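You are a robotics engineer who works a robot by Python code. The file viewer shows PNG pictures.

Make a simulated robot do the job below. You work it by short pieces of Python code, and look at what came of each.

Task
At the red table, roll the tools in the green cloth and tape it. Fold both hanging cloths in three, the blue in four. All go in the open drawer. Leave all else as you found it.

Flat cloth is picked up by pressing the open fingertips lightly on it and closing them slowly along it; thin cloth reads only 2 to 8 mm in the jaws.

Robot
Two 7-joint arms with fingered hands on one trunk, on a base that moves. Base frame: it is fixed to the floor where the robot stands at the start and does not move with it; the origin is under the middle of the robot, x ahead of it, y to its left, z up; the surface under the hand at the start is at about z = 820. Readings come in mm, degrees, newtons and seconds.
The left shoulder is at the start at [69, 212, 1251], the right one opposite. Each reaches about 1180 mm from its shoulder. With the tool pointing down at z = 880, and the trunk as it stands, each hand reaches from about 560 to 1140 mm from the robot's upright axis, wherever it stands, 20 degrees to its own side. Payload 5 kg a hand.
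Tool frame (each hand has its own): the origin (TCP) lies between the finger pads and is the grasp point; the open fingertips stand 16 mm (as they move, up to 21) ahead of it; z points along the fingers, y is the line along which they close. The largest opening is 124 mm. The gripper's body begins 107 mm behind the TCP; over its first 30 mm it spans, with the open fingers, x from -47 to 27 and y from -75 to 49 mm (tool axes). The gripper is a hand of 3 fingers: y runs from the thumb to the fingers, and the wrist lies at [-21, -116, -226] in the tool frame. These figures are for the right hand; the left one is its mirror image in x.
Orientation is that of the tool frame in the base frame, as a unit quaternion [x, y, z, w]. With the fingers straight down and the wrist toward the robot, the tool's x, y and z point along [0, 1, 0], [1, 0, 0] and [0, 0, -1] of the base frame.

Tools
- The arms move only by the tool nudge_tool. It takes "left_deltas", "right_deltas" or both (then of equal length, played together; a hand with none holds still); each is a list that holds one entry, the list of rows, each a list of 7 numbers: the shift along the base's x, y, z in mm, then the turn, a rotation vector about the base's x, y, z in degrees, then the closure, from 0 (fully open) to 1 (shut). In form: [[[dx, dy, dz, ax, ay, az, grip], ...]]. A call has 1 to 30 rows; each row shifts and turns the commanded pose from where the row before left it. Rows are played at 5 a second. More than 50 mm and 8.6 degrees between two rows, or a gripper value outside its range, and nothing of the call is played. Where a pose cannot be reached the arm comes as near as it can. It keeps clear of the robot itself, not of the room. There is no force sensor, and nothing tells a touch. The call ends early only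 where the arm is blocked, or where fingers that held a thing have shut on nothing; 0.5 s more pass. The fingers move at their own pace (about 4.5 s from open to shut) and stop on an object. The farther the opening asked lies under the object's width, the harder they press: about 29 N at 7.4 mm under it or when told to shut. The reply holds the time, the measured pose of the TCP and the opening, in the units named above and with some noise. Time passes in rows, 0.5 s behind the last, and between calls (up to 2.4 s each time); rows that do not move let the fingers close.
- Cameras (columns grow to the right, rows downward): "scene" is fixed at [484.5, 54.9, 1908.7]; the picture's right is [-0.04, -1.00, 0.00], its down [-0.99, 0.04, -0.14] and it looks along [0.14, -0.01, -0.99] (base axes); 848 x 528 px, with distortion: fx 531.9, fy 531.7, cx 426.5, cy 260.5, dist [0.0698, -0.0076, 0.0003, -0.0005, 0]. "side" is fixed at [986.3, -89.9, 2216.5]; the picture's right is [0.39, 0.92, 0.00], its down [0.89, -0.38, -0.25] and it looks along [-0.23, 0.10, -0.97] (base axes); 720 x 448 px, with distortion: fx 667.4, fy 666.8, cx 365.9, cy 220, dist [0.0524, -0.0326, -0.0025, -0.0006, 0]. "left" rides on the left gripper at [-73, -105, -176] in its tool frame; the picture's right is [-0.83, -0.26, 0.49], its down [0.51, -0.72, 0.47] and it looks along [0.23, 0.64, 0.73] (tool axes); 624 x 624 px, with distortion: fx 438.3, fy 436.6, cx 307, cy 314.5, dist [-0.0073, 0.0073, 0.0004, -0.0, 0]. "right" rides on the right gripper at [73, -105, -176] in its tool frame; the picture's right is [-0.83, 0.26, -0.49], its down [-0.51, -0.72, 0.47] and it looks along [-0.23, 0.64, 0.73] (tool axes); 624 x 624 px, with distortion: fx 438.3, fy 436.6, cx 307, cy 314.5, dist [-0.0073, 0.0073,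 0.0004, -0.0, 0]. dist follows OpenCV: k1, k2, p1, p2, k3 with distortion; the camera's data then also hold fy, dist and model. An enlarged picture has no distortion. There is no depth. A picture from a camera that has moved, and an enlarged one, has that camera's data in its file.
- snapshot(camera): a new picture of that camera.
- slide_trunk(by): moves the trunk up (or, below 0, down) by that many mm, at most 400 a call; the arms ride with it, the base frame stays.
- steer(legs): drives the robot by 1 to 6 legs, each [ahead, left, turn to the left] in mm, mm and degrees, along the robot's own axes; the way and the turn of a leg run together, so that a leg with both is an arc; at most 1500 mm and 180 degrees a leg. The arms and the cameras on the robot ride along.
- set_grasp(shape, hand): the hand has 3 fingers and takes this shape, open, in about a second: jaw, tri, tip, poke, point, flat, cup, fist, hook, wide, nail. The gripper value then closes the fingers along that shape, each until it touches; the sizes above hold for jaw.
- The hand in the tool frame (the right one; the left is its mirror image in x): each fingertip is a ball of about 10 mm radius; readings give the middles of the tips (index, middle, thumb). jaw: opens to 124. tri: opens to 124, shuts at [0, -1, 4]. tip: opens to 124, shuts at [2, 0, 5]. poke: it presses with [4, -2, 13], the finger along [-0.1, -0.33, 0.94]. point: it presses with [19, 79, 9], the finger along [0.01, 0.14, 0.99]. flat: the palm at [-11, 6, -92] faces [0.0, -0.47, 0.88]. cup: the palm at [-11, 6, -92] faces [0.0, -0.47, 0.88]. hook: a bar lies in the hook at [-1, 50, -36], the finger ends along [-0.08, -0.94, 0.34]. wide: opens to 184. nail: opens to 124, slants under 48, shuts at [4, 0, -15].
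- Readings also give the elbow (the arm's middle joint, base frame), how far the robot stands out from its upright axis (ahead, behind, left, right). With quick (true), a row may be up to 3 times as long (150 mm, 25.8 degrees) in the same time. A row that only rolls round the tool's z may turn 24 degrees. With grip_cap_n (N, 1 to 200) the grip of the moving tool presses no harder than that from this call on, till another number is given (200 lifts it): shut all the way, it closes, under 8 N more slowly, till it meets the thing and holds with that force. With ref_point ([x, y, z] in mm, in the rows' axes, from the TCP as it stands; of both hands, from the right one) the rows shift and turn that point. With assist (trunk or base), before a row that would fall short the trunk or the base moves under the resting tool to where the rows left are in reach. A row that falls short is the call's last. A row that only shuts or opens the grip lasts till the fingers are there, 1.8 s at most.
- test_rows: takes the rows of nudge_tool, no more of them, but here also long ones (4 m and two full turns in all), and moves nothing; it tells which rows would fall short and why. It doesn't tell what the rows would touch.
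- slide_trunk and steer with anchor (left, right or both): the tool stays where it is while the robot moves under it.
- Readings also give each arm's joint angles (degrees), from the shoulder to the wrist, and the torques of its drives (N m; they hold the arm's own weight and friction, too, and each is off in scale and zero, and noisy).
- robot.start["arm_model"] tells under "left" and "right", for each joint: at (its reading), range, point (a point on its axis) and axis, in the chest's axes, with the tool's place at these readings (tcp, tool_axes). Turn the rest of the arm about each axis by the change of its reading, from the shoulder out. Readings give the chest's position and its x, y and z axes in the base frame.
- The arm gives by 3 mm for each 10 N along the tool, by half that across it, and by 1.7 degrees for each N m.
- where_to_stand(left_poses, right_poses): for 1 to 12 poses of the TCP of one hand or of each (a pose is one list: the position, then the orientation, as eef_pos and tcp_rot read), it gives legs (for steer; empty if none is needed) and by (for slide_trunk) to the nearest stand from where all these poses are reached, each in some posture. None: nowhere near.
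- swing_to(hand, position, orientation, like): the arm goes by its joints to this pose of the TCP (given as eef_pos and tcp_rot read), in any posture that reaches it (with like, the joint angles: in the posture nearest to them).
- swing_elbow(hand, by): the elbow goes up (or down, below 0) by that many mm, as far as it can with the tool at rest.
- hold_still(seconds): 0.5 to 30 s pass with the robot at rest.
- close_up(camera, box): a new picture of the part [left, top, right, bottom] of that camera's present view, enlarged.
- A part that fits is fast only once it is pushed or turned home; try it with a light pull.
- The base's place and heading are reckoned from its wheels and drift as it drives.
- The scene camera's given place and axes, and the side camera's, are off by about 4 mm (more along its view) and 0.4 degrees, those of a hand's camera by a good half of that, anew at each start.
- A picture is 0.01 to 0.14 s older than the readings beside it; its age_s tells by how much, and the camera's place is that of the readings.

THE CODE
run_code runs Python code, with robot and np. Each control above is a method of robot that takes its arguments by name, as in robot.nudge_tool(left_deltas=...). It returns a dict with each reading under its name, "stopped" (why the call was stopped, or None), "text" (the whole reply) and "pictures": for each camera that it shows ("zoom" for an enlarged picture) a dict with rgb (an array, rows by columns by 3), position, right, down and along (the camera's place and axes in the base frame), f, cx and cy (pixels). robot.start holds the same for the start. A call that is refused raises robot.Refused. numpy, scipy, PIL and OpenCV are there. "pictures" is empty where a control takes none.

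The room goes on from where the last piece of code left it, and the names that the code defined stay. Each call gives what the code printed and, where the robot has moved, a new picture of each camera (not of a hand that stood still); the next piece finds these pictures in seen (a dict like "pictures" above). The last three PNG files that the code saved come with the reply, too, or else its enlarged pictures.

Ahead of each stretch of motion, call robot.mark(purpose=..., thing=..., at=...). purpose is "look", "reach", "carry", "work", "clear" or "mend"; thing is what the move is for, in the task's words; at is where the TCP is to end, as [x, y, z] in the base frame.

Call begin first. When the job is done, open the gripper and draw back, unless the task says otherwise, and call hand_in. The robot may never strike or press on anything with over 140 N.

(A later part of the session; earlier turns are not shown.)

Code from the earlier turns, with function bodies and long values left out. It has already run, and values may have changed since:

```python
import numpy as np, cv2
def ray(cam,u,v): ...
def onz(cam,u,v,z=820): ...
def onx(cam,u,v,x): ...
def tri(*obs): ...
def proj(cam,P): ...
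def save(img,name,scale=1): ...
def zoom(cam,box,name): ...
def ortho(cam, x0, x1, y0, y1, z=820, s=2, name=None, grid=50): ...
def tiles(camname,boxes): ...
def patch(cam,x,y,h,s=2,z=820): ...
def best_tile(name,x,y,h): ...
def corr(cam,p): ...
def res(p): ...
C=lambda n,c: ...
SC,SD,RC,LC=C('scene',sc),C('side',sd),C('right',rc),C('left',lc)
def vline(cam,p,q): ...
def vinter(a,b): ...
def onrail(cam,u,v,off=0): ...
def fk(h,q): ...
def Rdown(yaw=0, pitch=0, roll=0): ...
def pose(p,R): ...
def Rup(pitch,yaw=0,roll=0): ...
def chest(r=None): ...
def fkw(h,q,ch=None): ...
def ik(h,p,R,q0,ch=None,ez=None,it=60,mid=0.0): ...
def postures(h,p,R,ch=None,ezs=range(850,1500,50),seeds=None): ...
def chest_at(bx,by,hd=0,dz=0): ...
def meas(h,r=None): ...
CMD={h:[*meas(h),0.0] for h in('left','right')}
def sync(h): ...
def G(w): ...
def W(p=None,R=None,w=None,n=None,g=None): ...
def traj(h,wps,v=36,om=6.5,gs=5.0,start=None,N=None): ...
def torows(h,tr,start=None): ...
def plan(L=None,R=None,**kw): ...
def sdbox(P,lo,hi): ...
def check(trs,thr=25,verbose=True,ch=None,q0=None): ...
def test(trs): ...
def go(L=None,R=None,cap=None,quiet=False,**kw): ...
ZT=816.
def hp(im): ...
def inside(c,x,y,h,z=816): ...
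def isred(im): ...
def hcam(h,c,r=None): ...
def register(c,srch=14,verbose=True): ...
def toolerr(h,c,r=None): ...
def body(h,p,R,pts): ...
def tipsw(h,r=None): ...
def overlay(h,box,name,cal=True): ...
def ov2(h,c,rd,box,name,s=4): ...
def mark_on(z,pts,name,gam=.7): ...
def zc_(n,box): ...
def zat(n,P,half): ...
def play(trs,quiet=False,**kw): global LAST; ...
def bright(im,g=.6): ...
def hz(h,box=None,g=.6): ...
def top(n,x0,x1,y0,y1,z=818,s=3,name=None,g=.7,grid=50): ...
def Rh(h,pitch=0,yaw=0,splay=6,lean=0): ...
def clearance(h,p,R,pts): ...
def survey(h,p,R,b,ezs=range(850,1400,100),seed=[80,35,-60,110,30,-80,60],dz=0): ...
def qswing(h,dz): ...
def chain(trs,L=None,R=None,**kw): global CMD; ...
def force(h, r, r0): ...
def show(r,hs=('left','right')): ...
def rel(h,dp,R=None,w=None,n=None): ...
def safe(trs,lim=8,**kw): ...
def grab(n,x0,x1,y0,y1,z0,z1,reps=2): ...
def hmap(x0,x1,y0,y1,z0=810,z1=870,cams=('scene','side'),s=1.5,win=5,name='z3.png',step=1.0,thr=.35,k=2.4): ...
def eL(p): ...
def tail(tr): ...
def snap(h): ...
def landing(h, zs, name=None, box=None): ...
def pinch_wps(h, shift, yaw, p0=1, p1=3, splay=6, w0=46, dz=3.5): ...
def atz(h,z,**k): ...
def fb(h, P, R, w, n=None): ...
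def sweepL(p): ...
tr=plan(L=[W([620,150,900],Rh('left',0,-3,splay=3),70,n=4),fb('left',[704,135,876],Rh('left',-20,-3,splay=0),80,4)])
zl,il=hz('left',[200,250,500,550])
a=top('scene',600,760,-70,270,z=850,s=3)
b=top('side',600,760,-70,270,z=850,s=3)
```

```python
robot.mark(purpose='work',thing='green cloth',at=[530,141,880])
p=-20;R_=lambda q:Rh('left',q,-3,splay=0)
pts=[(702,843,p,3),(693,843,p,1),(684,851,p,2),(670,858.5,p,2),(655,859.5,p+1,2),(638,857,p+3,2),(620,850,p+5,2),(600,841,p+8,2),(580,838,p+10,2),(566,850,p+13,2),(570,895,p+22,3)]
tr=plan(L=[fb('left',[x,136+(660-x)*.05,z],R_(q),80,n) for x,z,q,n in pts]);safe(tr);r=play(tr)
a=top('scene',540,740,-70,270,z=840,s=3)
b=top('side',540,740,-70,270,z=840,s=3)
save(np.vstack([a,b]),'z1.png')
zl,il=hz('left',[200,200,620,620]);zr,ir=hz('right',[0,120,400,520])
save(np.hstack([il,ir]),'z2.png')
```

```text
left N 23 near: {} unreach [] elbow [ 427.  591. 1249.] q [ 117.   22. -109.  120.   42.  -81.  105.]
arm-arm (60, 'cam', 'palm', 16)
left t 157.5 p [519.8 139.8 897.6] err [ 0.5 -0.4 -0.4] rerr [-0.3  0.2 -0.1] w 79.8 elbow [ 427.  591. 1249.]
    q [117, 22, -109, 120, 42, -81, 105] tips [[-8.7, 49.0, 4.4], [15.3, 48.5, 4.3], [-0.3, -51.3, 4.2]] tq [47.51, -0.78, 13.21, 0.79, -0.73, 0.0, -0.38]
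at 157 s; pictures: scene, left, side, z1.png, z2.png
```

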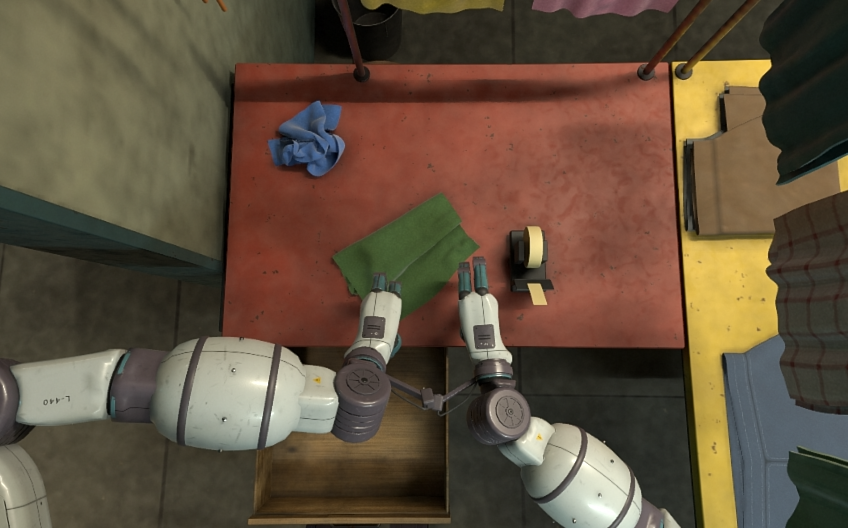

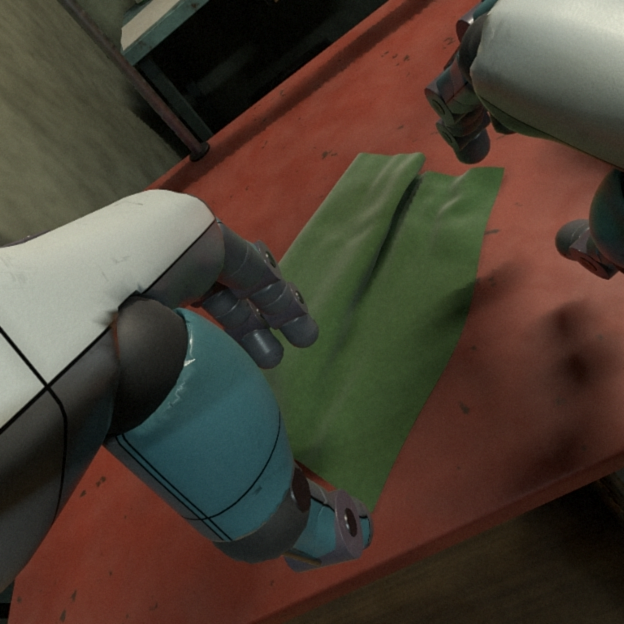

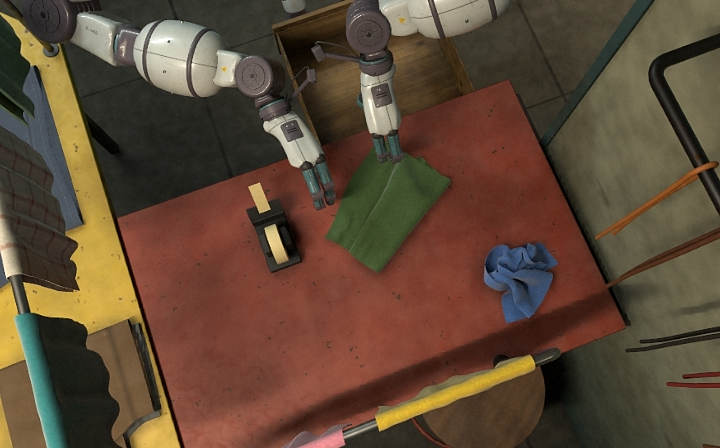

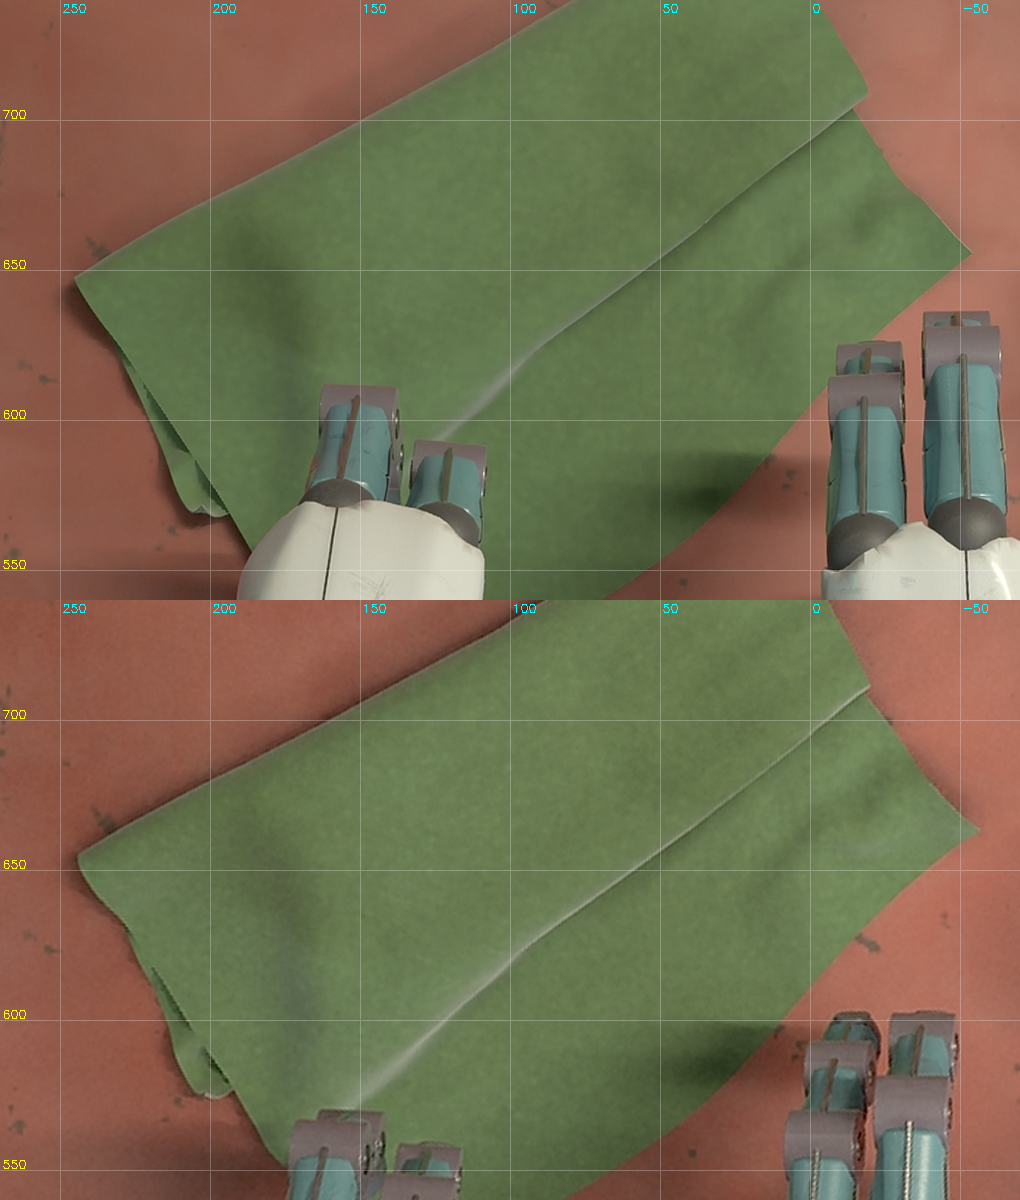

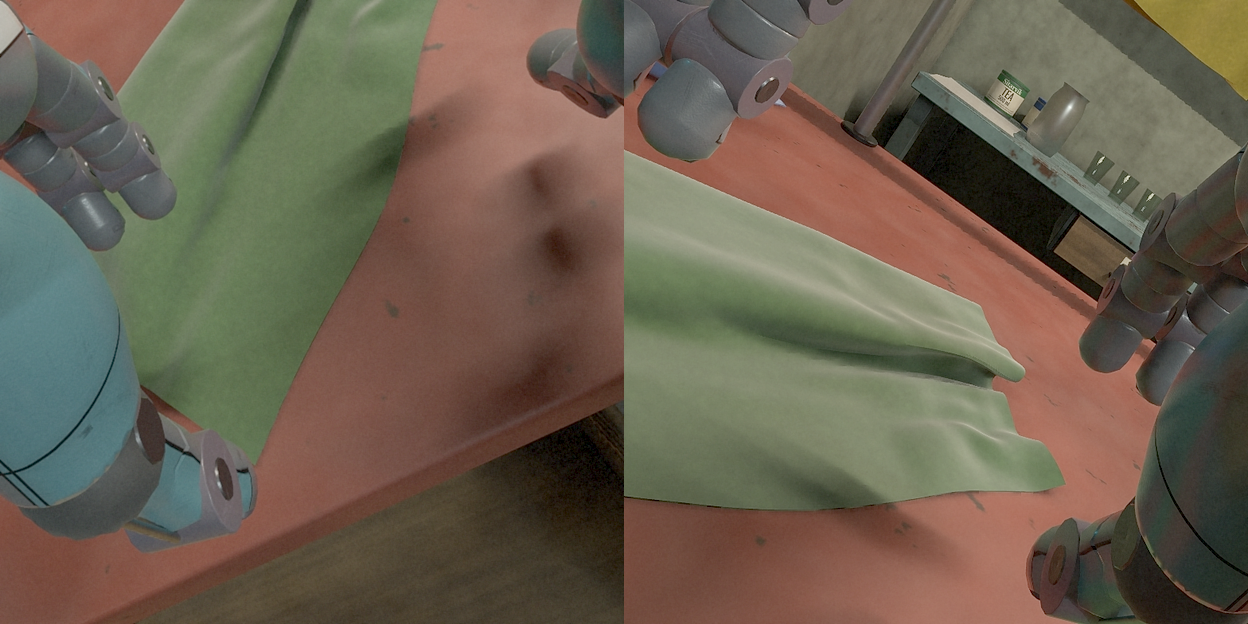

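```python
a=top('scene',490,800,-80,280,z=828,s=2.6)
b=top('side',490,800,-80,280,z=828,s=2.6)
save(a,'z1.png');save(b,'z2.png')
Hh,q,_=hmap(490,800,-80,280,k=3,win=3.5,thr=.3,z1=860)
```

```text
at 157 s; pictures: z1.png, z2.png, z3.png
```

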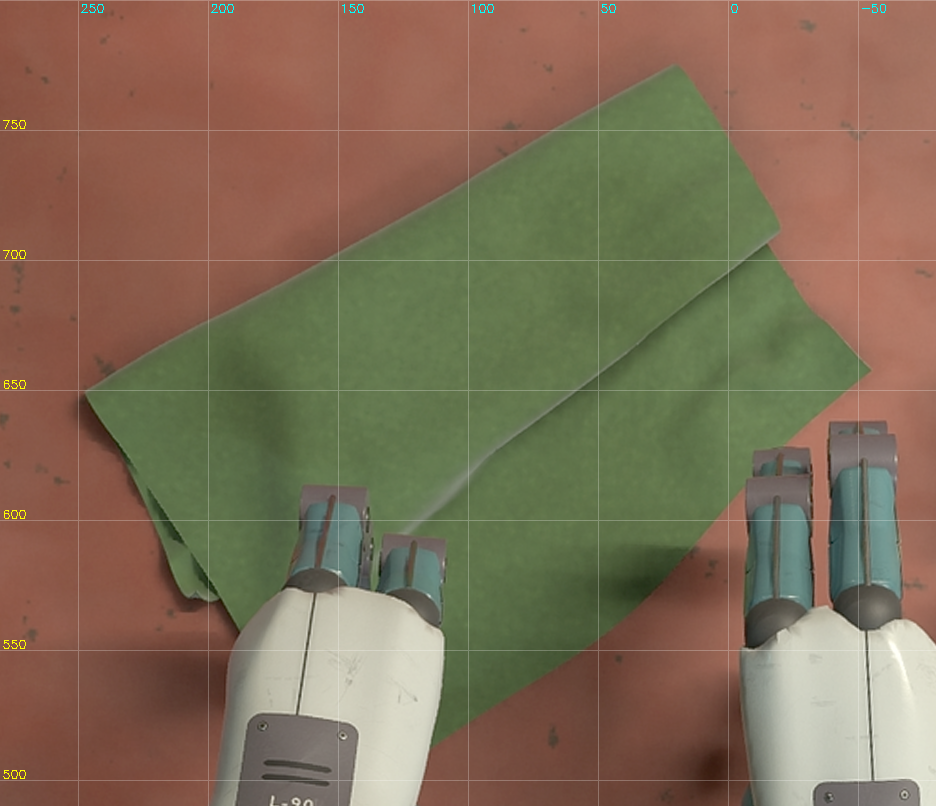

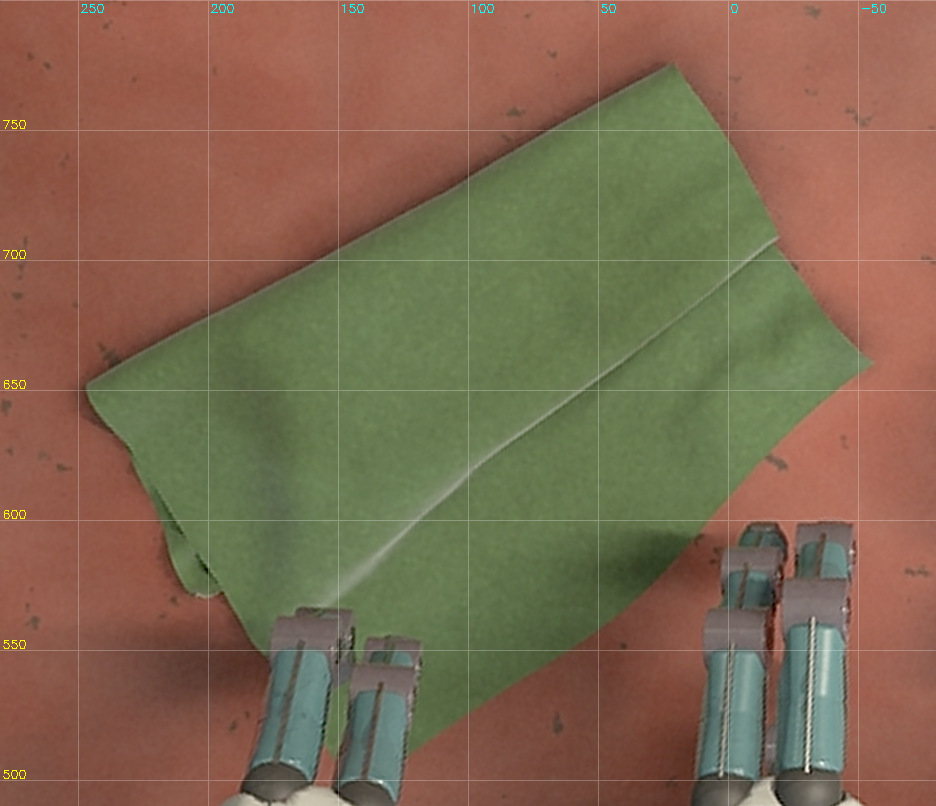

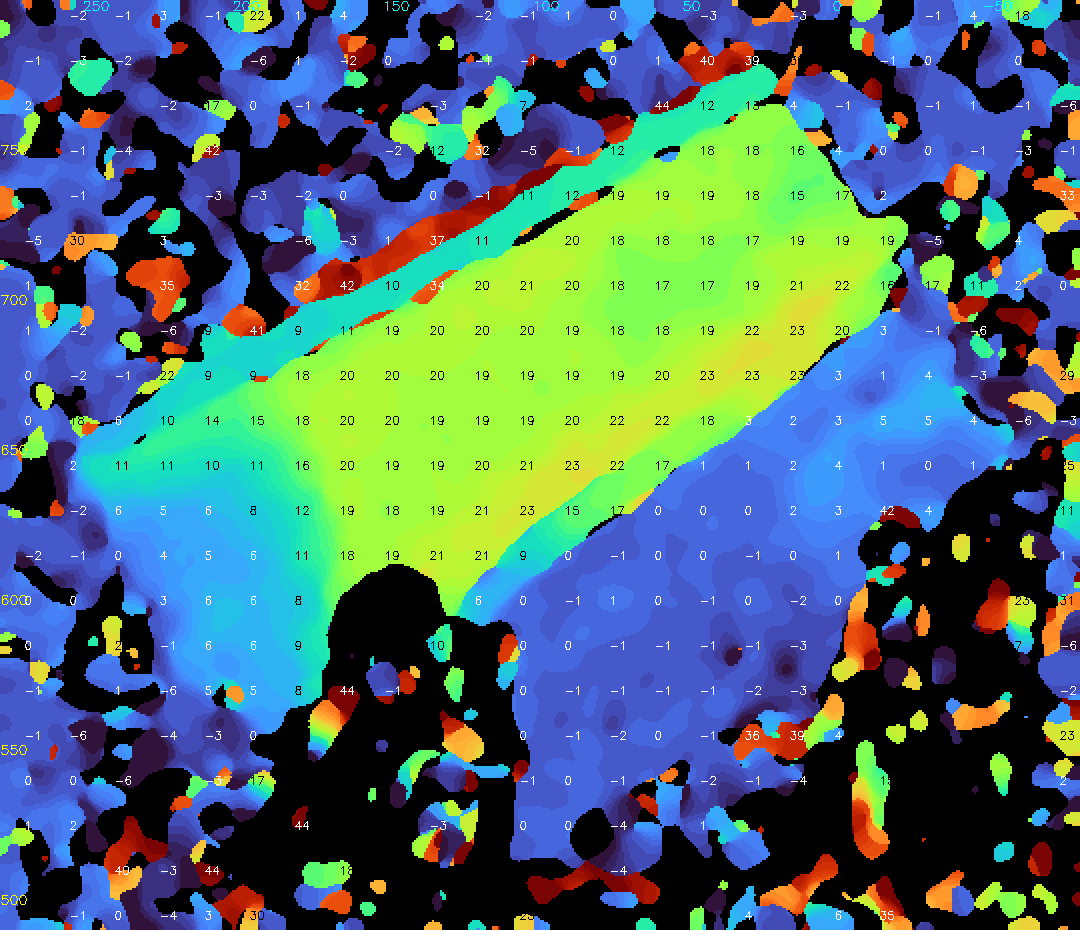

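```python
ims=[]
for n,P in (('side',[730,0,825]),('scene',[730,0,825]),('side',[605,210,820]),('scene',[605,210,820])):
    z=zat(n,P,36);ims.append(cv2.resize(bright(z['rgb'],.6),(640,400)))
save(np.vstack([np.hstack(ims[:2]),np.hstack(ims[2:])]),'z1.png')
zr=zat('right',[715,-10,828],55);zl2=zat('left',[725,-5,828],55)
save(np.hstack([bright(zr['rgb']),bright(zl2['rgb'])]),'z2.png')
s0=C('scene',robot.start['pictures']['scene']);s0=dict(s0);s0['rgb']=bright(s0['rgb'],.7)
ortho(s0,450,950,-150,300,817,2,'z3.png',50);
```

```text
at 157 s; pictures: z1.png, z2.png, z3.png
```

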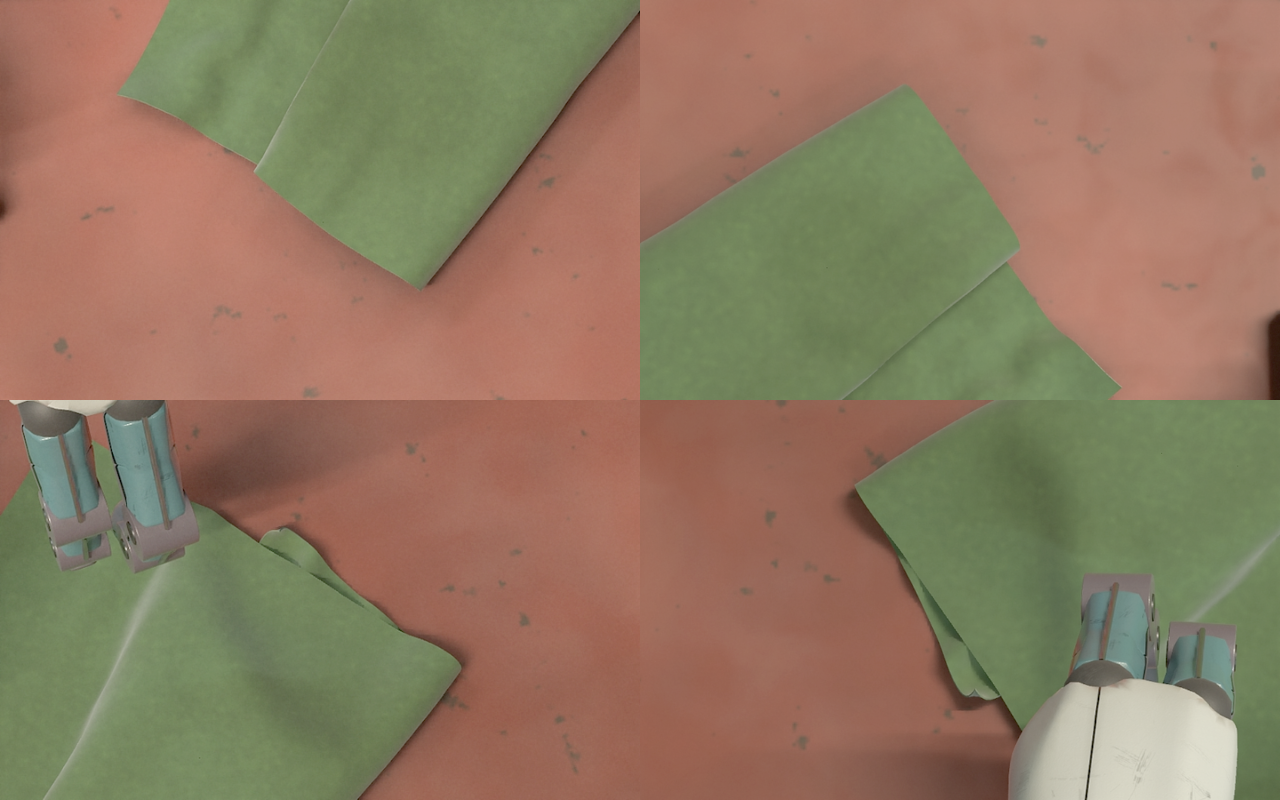

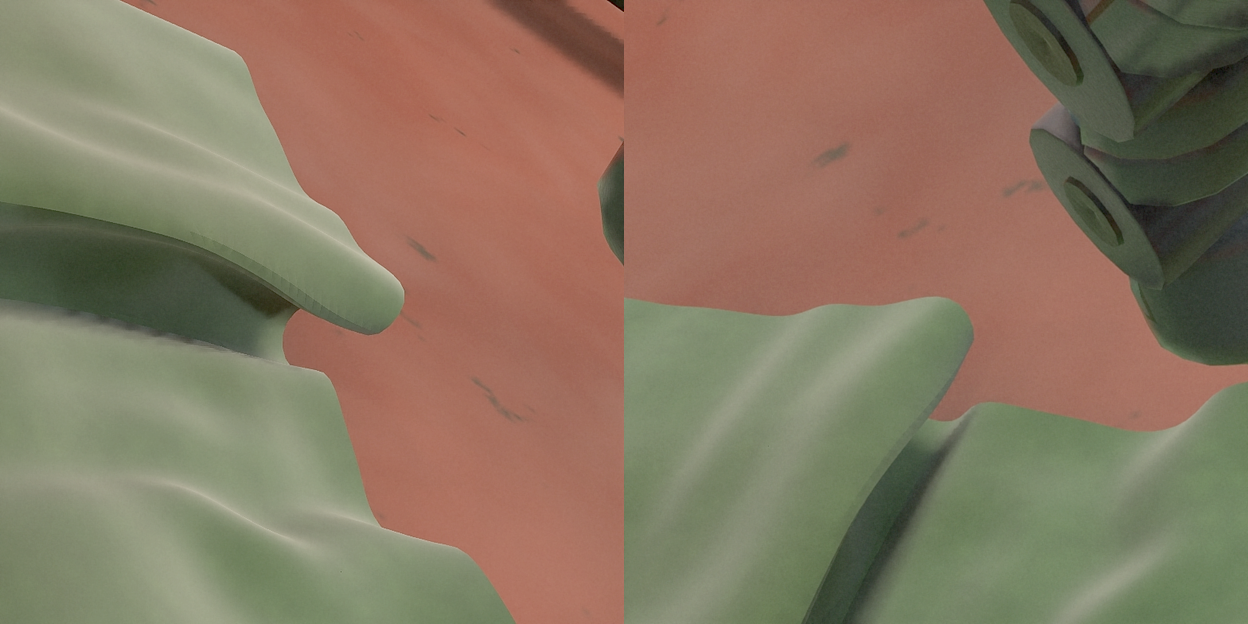

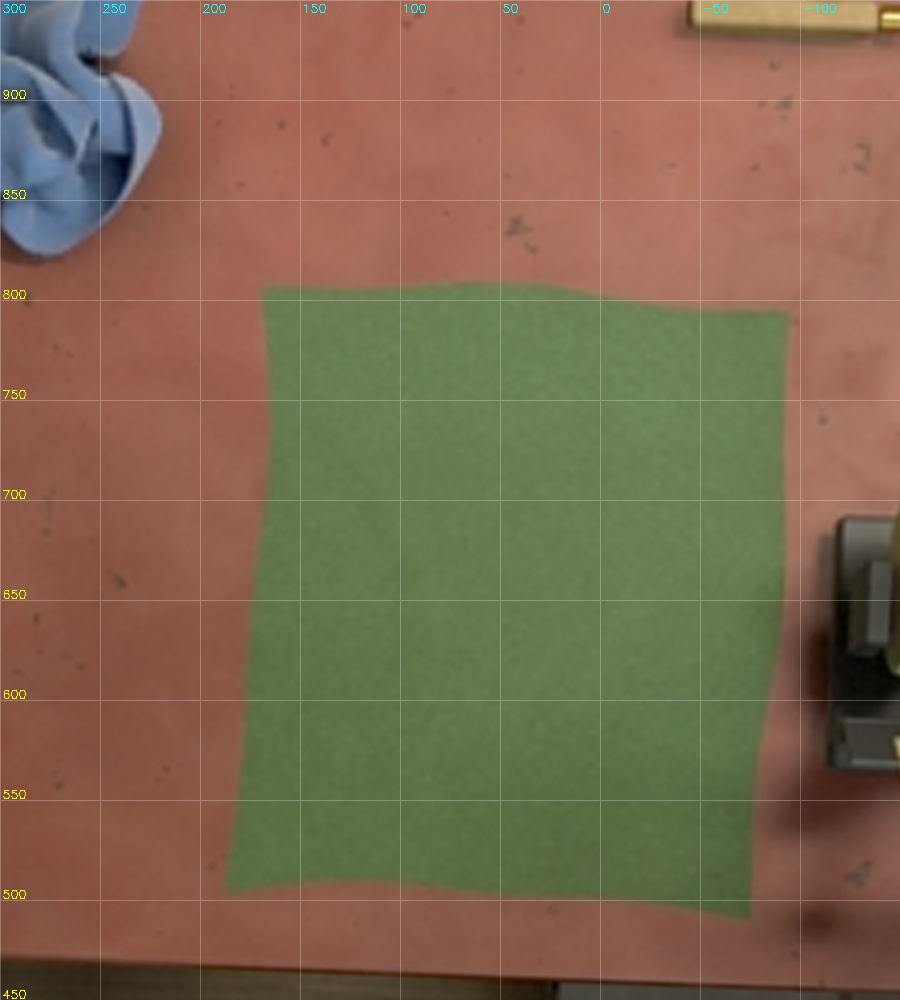

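```python
from scipy.ndimage import map_coordinates
def bframe(Hh,q,x1,y1,yaw,n0,n1,a0,a1,s=1.5,k=3.6,step=10,name='z1.png',zmax=30,thr=.3):
    c,s_=np.cos(np.radians(yaw)),np.sin(np.radians(yaw))
    N,A=np.meshgrid(np.arange(n1,n0,-1/k),np.arange(a0,a1,1/k),indexing='ij')
    X=N*c+A*s_;Y=N*s_-A*c
    I=[(x1-X)*s,(y1-Y)*s];H=map_coordinates(Hh,I,order=0)-ZT;Q=map_coordinates(q,I,order=0)
    im=cv2.applyColorMap((np.clip((H+5)/(zmax+5),0,1)*255).astype(np.uint8),cv2.COLORMAP_TURBO)[...,::-1].copy();im[Q<thr]=0
    for n in range(int(n0)+step,int(n1),step):
        for a in range(int(a0)+step,int(a1),step):
            i,j=int((n1-n)*k),int((a-a0)*k)
            if Q[i,j]>thr:cv2.putText(im,str(int(H[i,j])),(j-7,i+4),0,.38,(0,0,0),1)
        cv2.putText(im,str(n),(0,int((n1-n)*k)+4),0,.38,(255,255,255),1)
    for a in range(int(a0)+step,int(a1),2*step):cv2.putText(im,str(a),(int((a-a0)*k)-10,10),0,.38,(255,255,255),1)
    save(im,name)
def na(n,a,yaw,z=0):
    c,s_=np.cos(np.radians(yaw)),np.sin(np.radians(yaw));return np.array([n*c+a*s_,n*s_-a*c,z])
Hh,q,_=hmap(490,800,-80,280,k=3,win=2.5,thr=.3,z0=810,z1=845,name=None,step=.5)
bframe(Hh,q,800,280,29.2,560,710,80,390)
def btop(n,yaw,n0,n1,a0,a1,z,k=3.6,g=.7):
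    P=np.array([na(i,j,yaw,z) for i in(n0,n1) for j in(a0,a1)])
    c={'scene':SC,'side':SD}[n];uv=proj(c,P);H,Wd=c['rgb'].shape[:2]
    zz=zc_(n,[int(max(0,uv[:,0].min()-3)),int(max(0,uv[:,1].min()-3)),int(min(Wd,uv[:,0].max()+3)),int(min(H,uv[:,1].max()+3))])
    N,A=np.meshgrid(np.arange(n1,n0,-1/k),np.arange(a0,a1,1/k),indexing='ij');c_,s_=np.cos(np.radians(yaw)),np.sin(np.radians(yaw))
    uv=proj(zz,np.stack([N*c_+A*s_,N*s_-A*c_,N*0+z],-1).reshape(-1,3)).reshape(*N.shape,2).astype(np.float32)
    im=cv2.remap(bright(zz['rgb'],g),uv[...,0],uv[...,1],cv2.INTER_CUBIC)
    for n_ in range(int(np.ceil(n0/20))*20,int(n1),20):cv2.putText(im,'%d-'%n_,(0,int((n1-n_)*k)+4),0,.38,(255,255,0),1)
    for a in range(int(np.ceil(a0/20))*20,int(a1),20):cv2.putText(im,str(a),(int((a-a0)*k)-10,10),0,.38,(0,255,255),1);cv2.line(im,(int((a-a0)*k),12),(int((a-a0)*k),18),(0,255,255),1)
    return im
save(np.vstack([btop(n,29.2,490,710,80,390,826) for n in('scene','side')]),'z2.png')
```

```text
at 157 s; pictures: z1.png, z2.png
```

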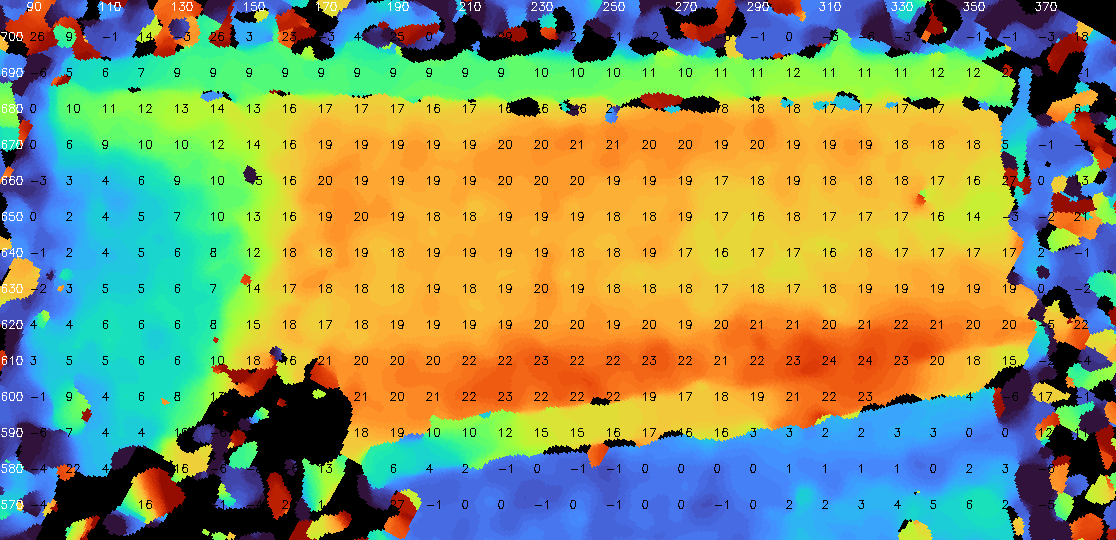

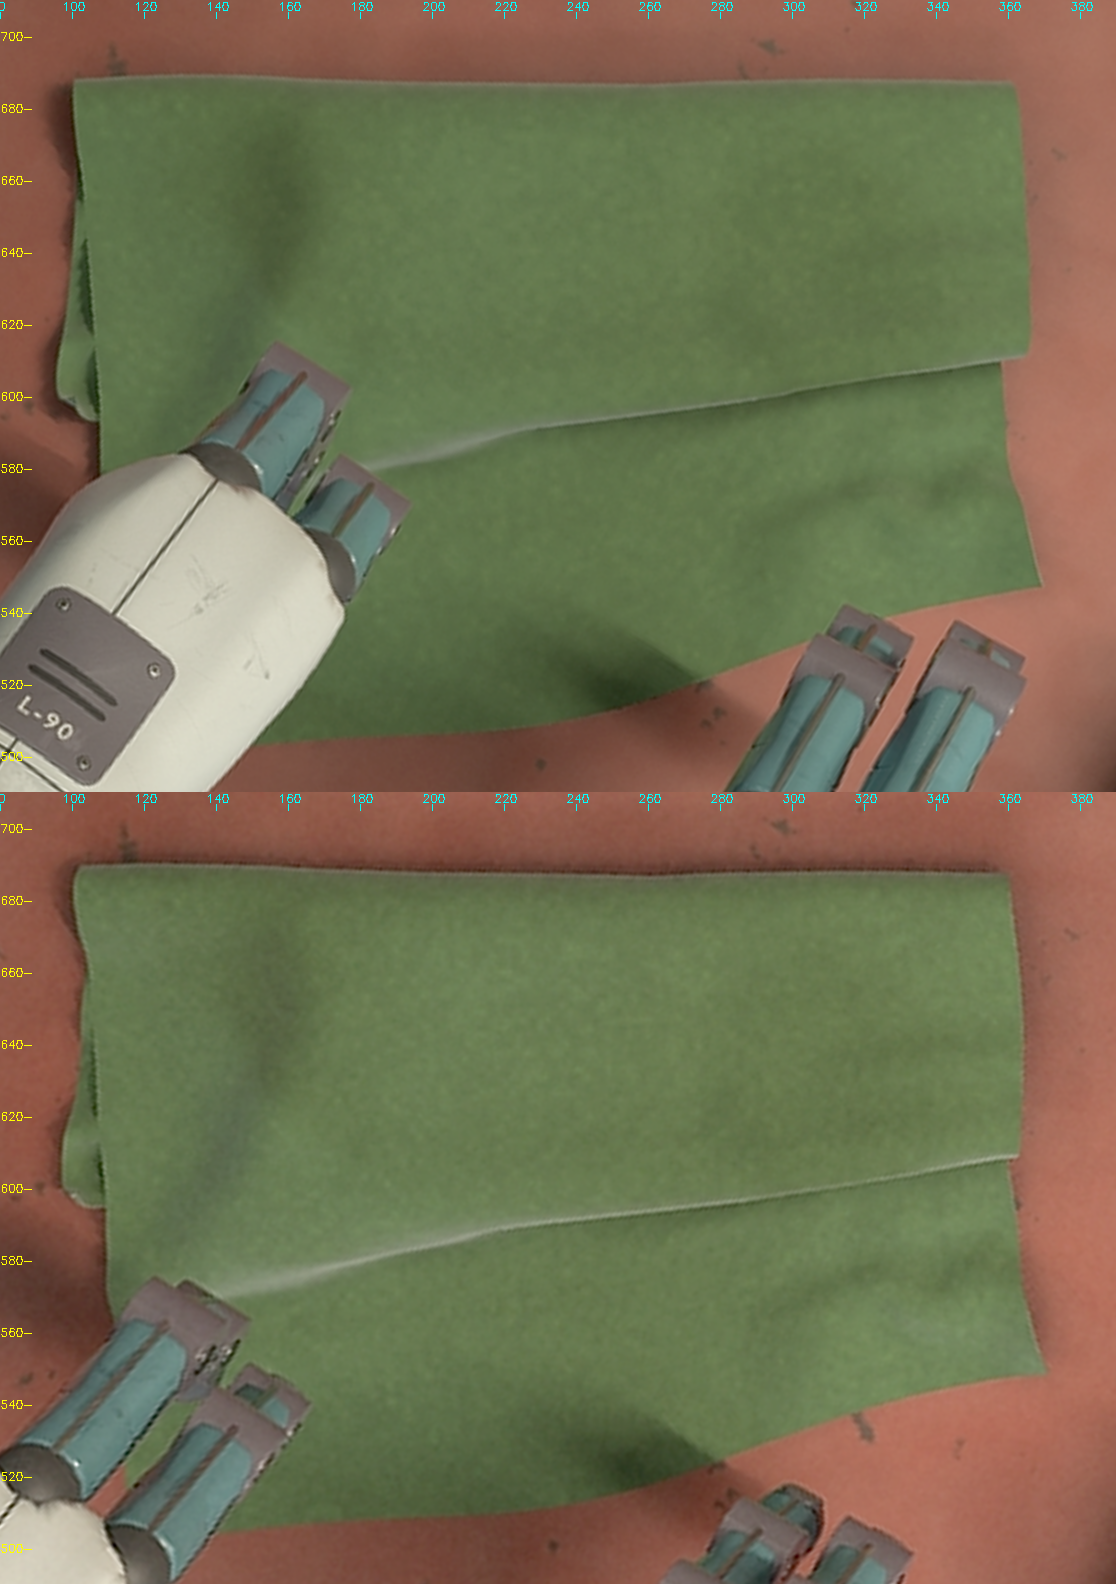

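```python
YW=29.2
robot.mark(purpose='mend',thing='tools in the green cloth',at=[648,142,835])
OFFL=np.array([-2,9,0.])   # told = true + OFFL
P=na(629,200,YW)+OFFL
tr=plan(L=[W([580,142,900],Rh('left',2,12,splay=0),105,n=5),W([P[0],P[1],872],Rh('left',0,YW,splay=0),124,n=5)]);safe(tr);r=play(tr)
print(tipsw('left').round(1))
z,im=landing('left',816,'z1.png',box=[150,200,560,610])
a=btop('side',YW,490,730,80,390,826);save(a,'z2.png')
```

```text
left N 10 near: {} unreach [] elbow [ 443.  521. 1215.] q [ 113.   14. -105.   95.   51.  -91.  116.]
arm-arm (54, 'cam', 'fing', 9)
left t 159.9 p [645.4 141.  871.2] err [ 0.8 -0.3 -0.8] rerr [ 0.1 -0.1 -0. ] w 118.3 elbow [ 442.  520. 1213.]
    q [112, 14, -104, 95, 51, -91, 116] tips [[-9.0, 70.8, 3.8], [15.9, 71.1, 5.4], [0.3, -72.1, 2.3]] tq [55.51, 0.27, 13.59, 0.58, -0.8, -0.11, -0.27]
[[711.6 167.7 867.5]
 [699.7 189.6 865.9]
 [582.3 106.1 868.8]]
at 160 s; pictures: scene, left, side, z1.png, z2.png
```

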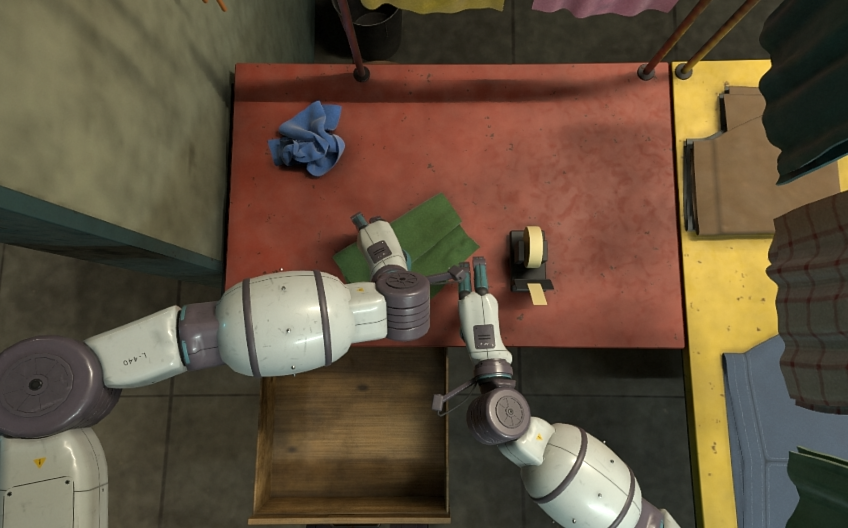

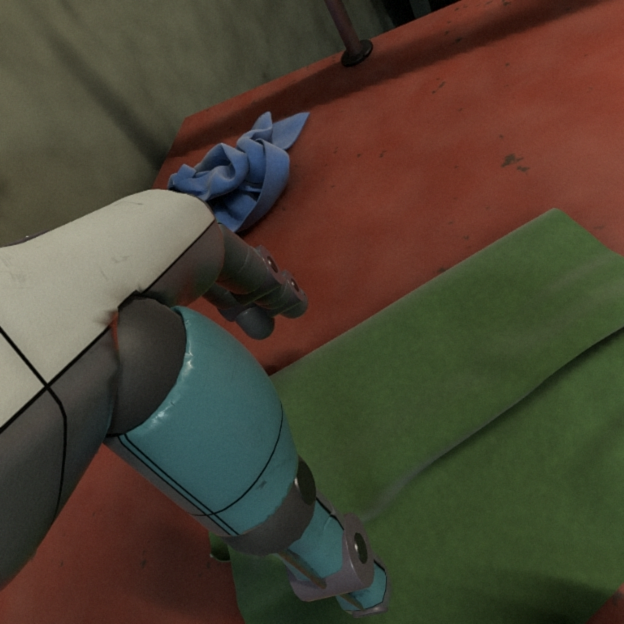

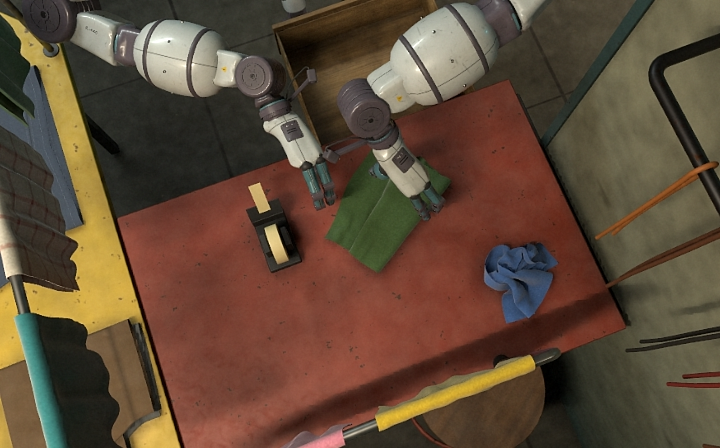

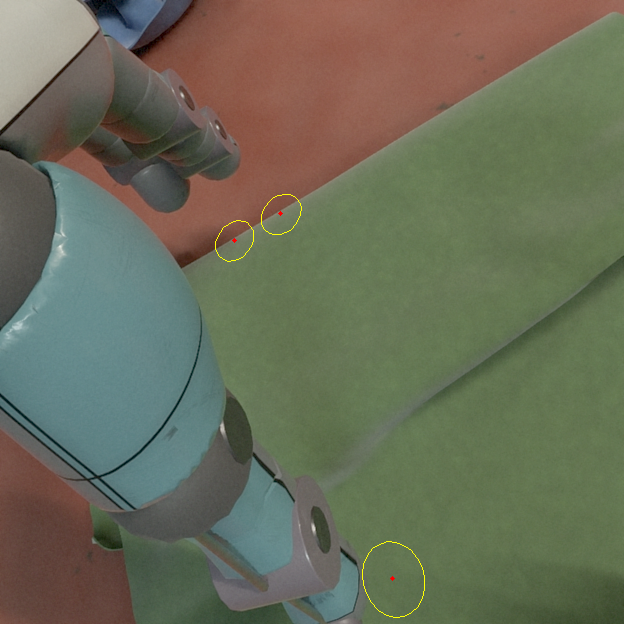

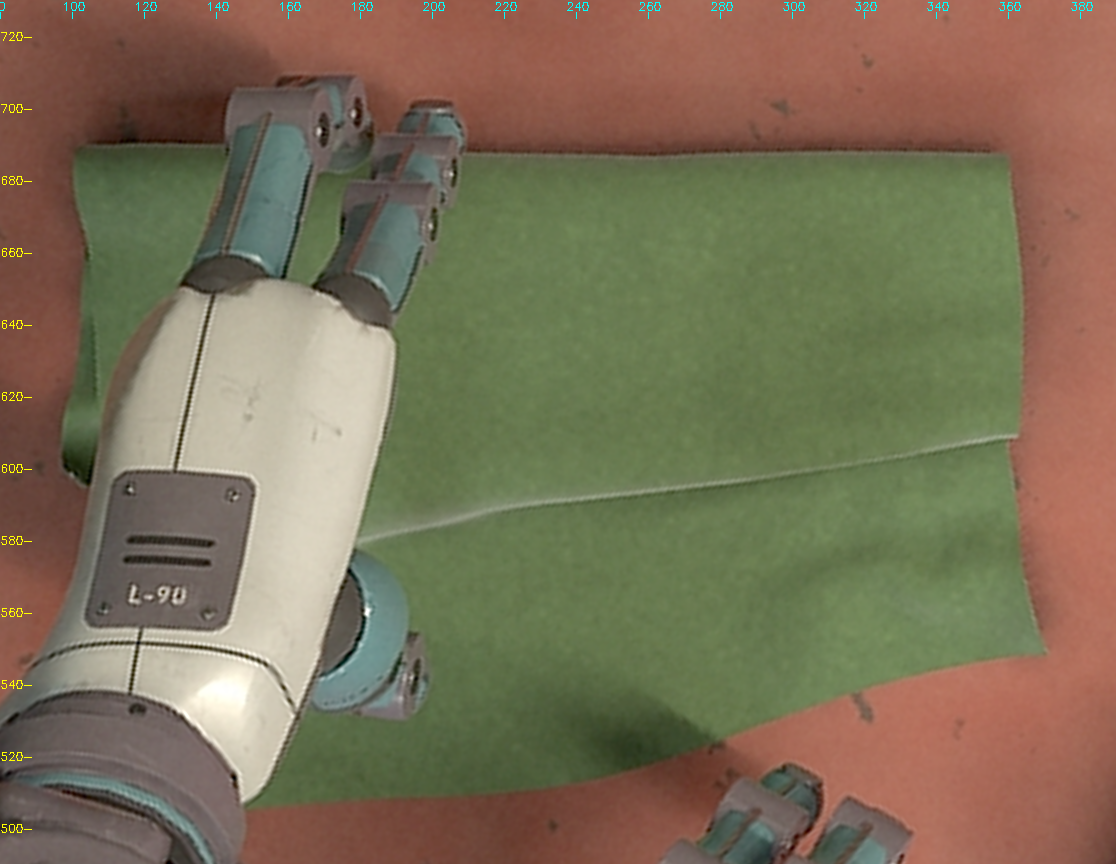

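```python
u=na(1,0,YW);c=CMD['left'][0].copy()
robot.mark(purpose='work',thing='tools in the green cloth',at=(c+u*31).tolist()[:2]+[834])
c1=c+u*2;c1[2]=834
tr=plan(L=[W(c1,Rh('left',0.7,YW,splay=0),124,n=4),W(c1+u*28+[0,0,.5],Rh('left',0,YW,splay=0),68,n=13),W(None,None,n=1)]);safe(tr);r=play(tr,grip_cap_n=8)
print(tipsw('left').round(1))
z,im=hz('left',[150,200,620,620]);zr,ir=hz('right',[0,120,400,520]);save(np.hstack([cv2.resize(im,(624,624)),ir]),'z1.png')
save(np.vstack([btop(n,YW,490,730,80,390,826,k=3.2) for n in('scene','side')]),'z2.png')
Hh,q,_=hmap(490,800,-80,280,k=3,win=2.5,thr=.3,z0=810,z1=860,name=None,step=.7)
bframe(Hh,q,800,280,29.2,540,720,80,390,name='z3.png',zmax=40)
```

```text
left N 18 near: {} unreach [] elbow [ 440.  523. 1195.] q [ 110.   14. -106.   90.   49.  -86.  114.]
arm-arm (26, 'cam', 'fing', 3)
left t 164.5 p [670.9 154.8 833.5] err [ 0.1 -1.1 -1. ] rerr [ 0.1 -0.1 -0. ] w 54.6 elbow [ 440.  521. 1193.]
    q [110, 14, -106, 90, 49, -86, 114] tips [[-7.9, 34.8, 5.1], [14.8, 35.5, 5.7], [-0.1, -38.0, 3.2]] tq [56.55, -0.57, 13.67, 0.34, -0.83, -0.17, -0.33]
[[705.1 164.9 828.5]
 [694.7 185.  827.9]
 [637.8 136.2 830.2]]
at 164 s; pictures: scene, left, side, z1.png, z2.png, z3.png
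```

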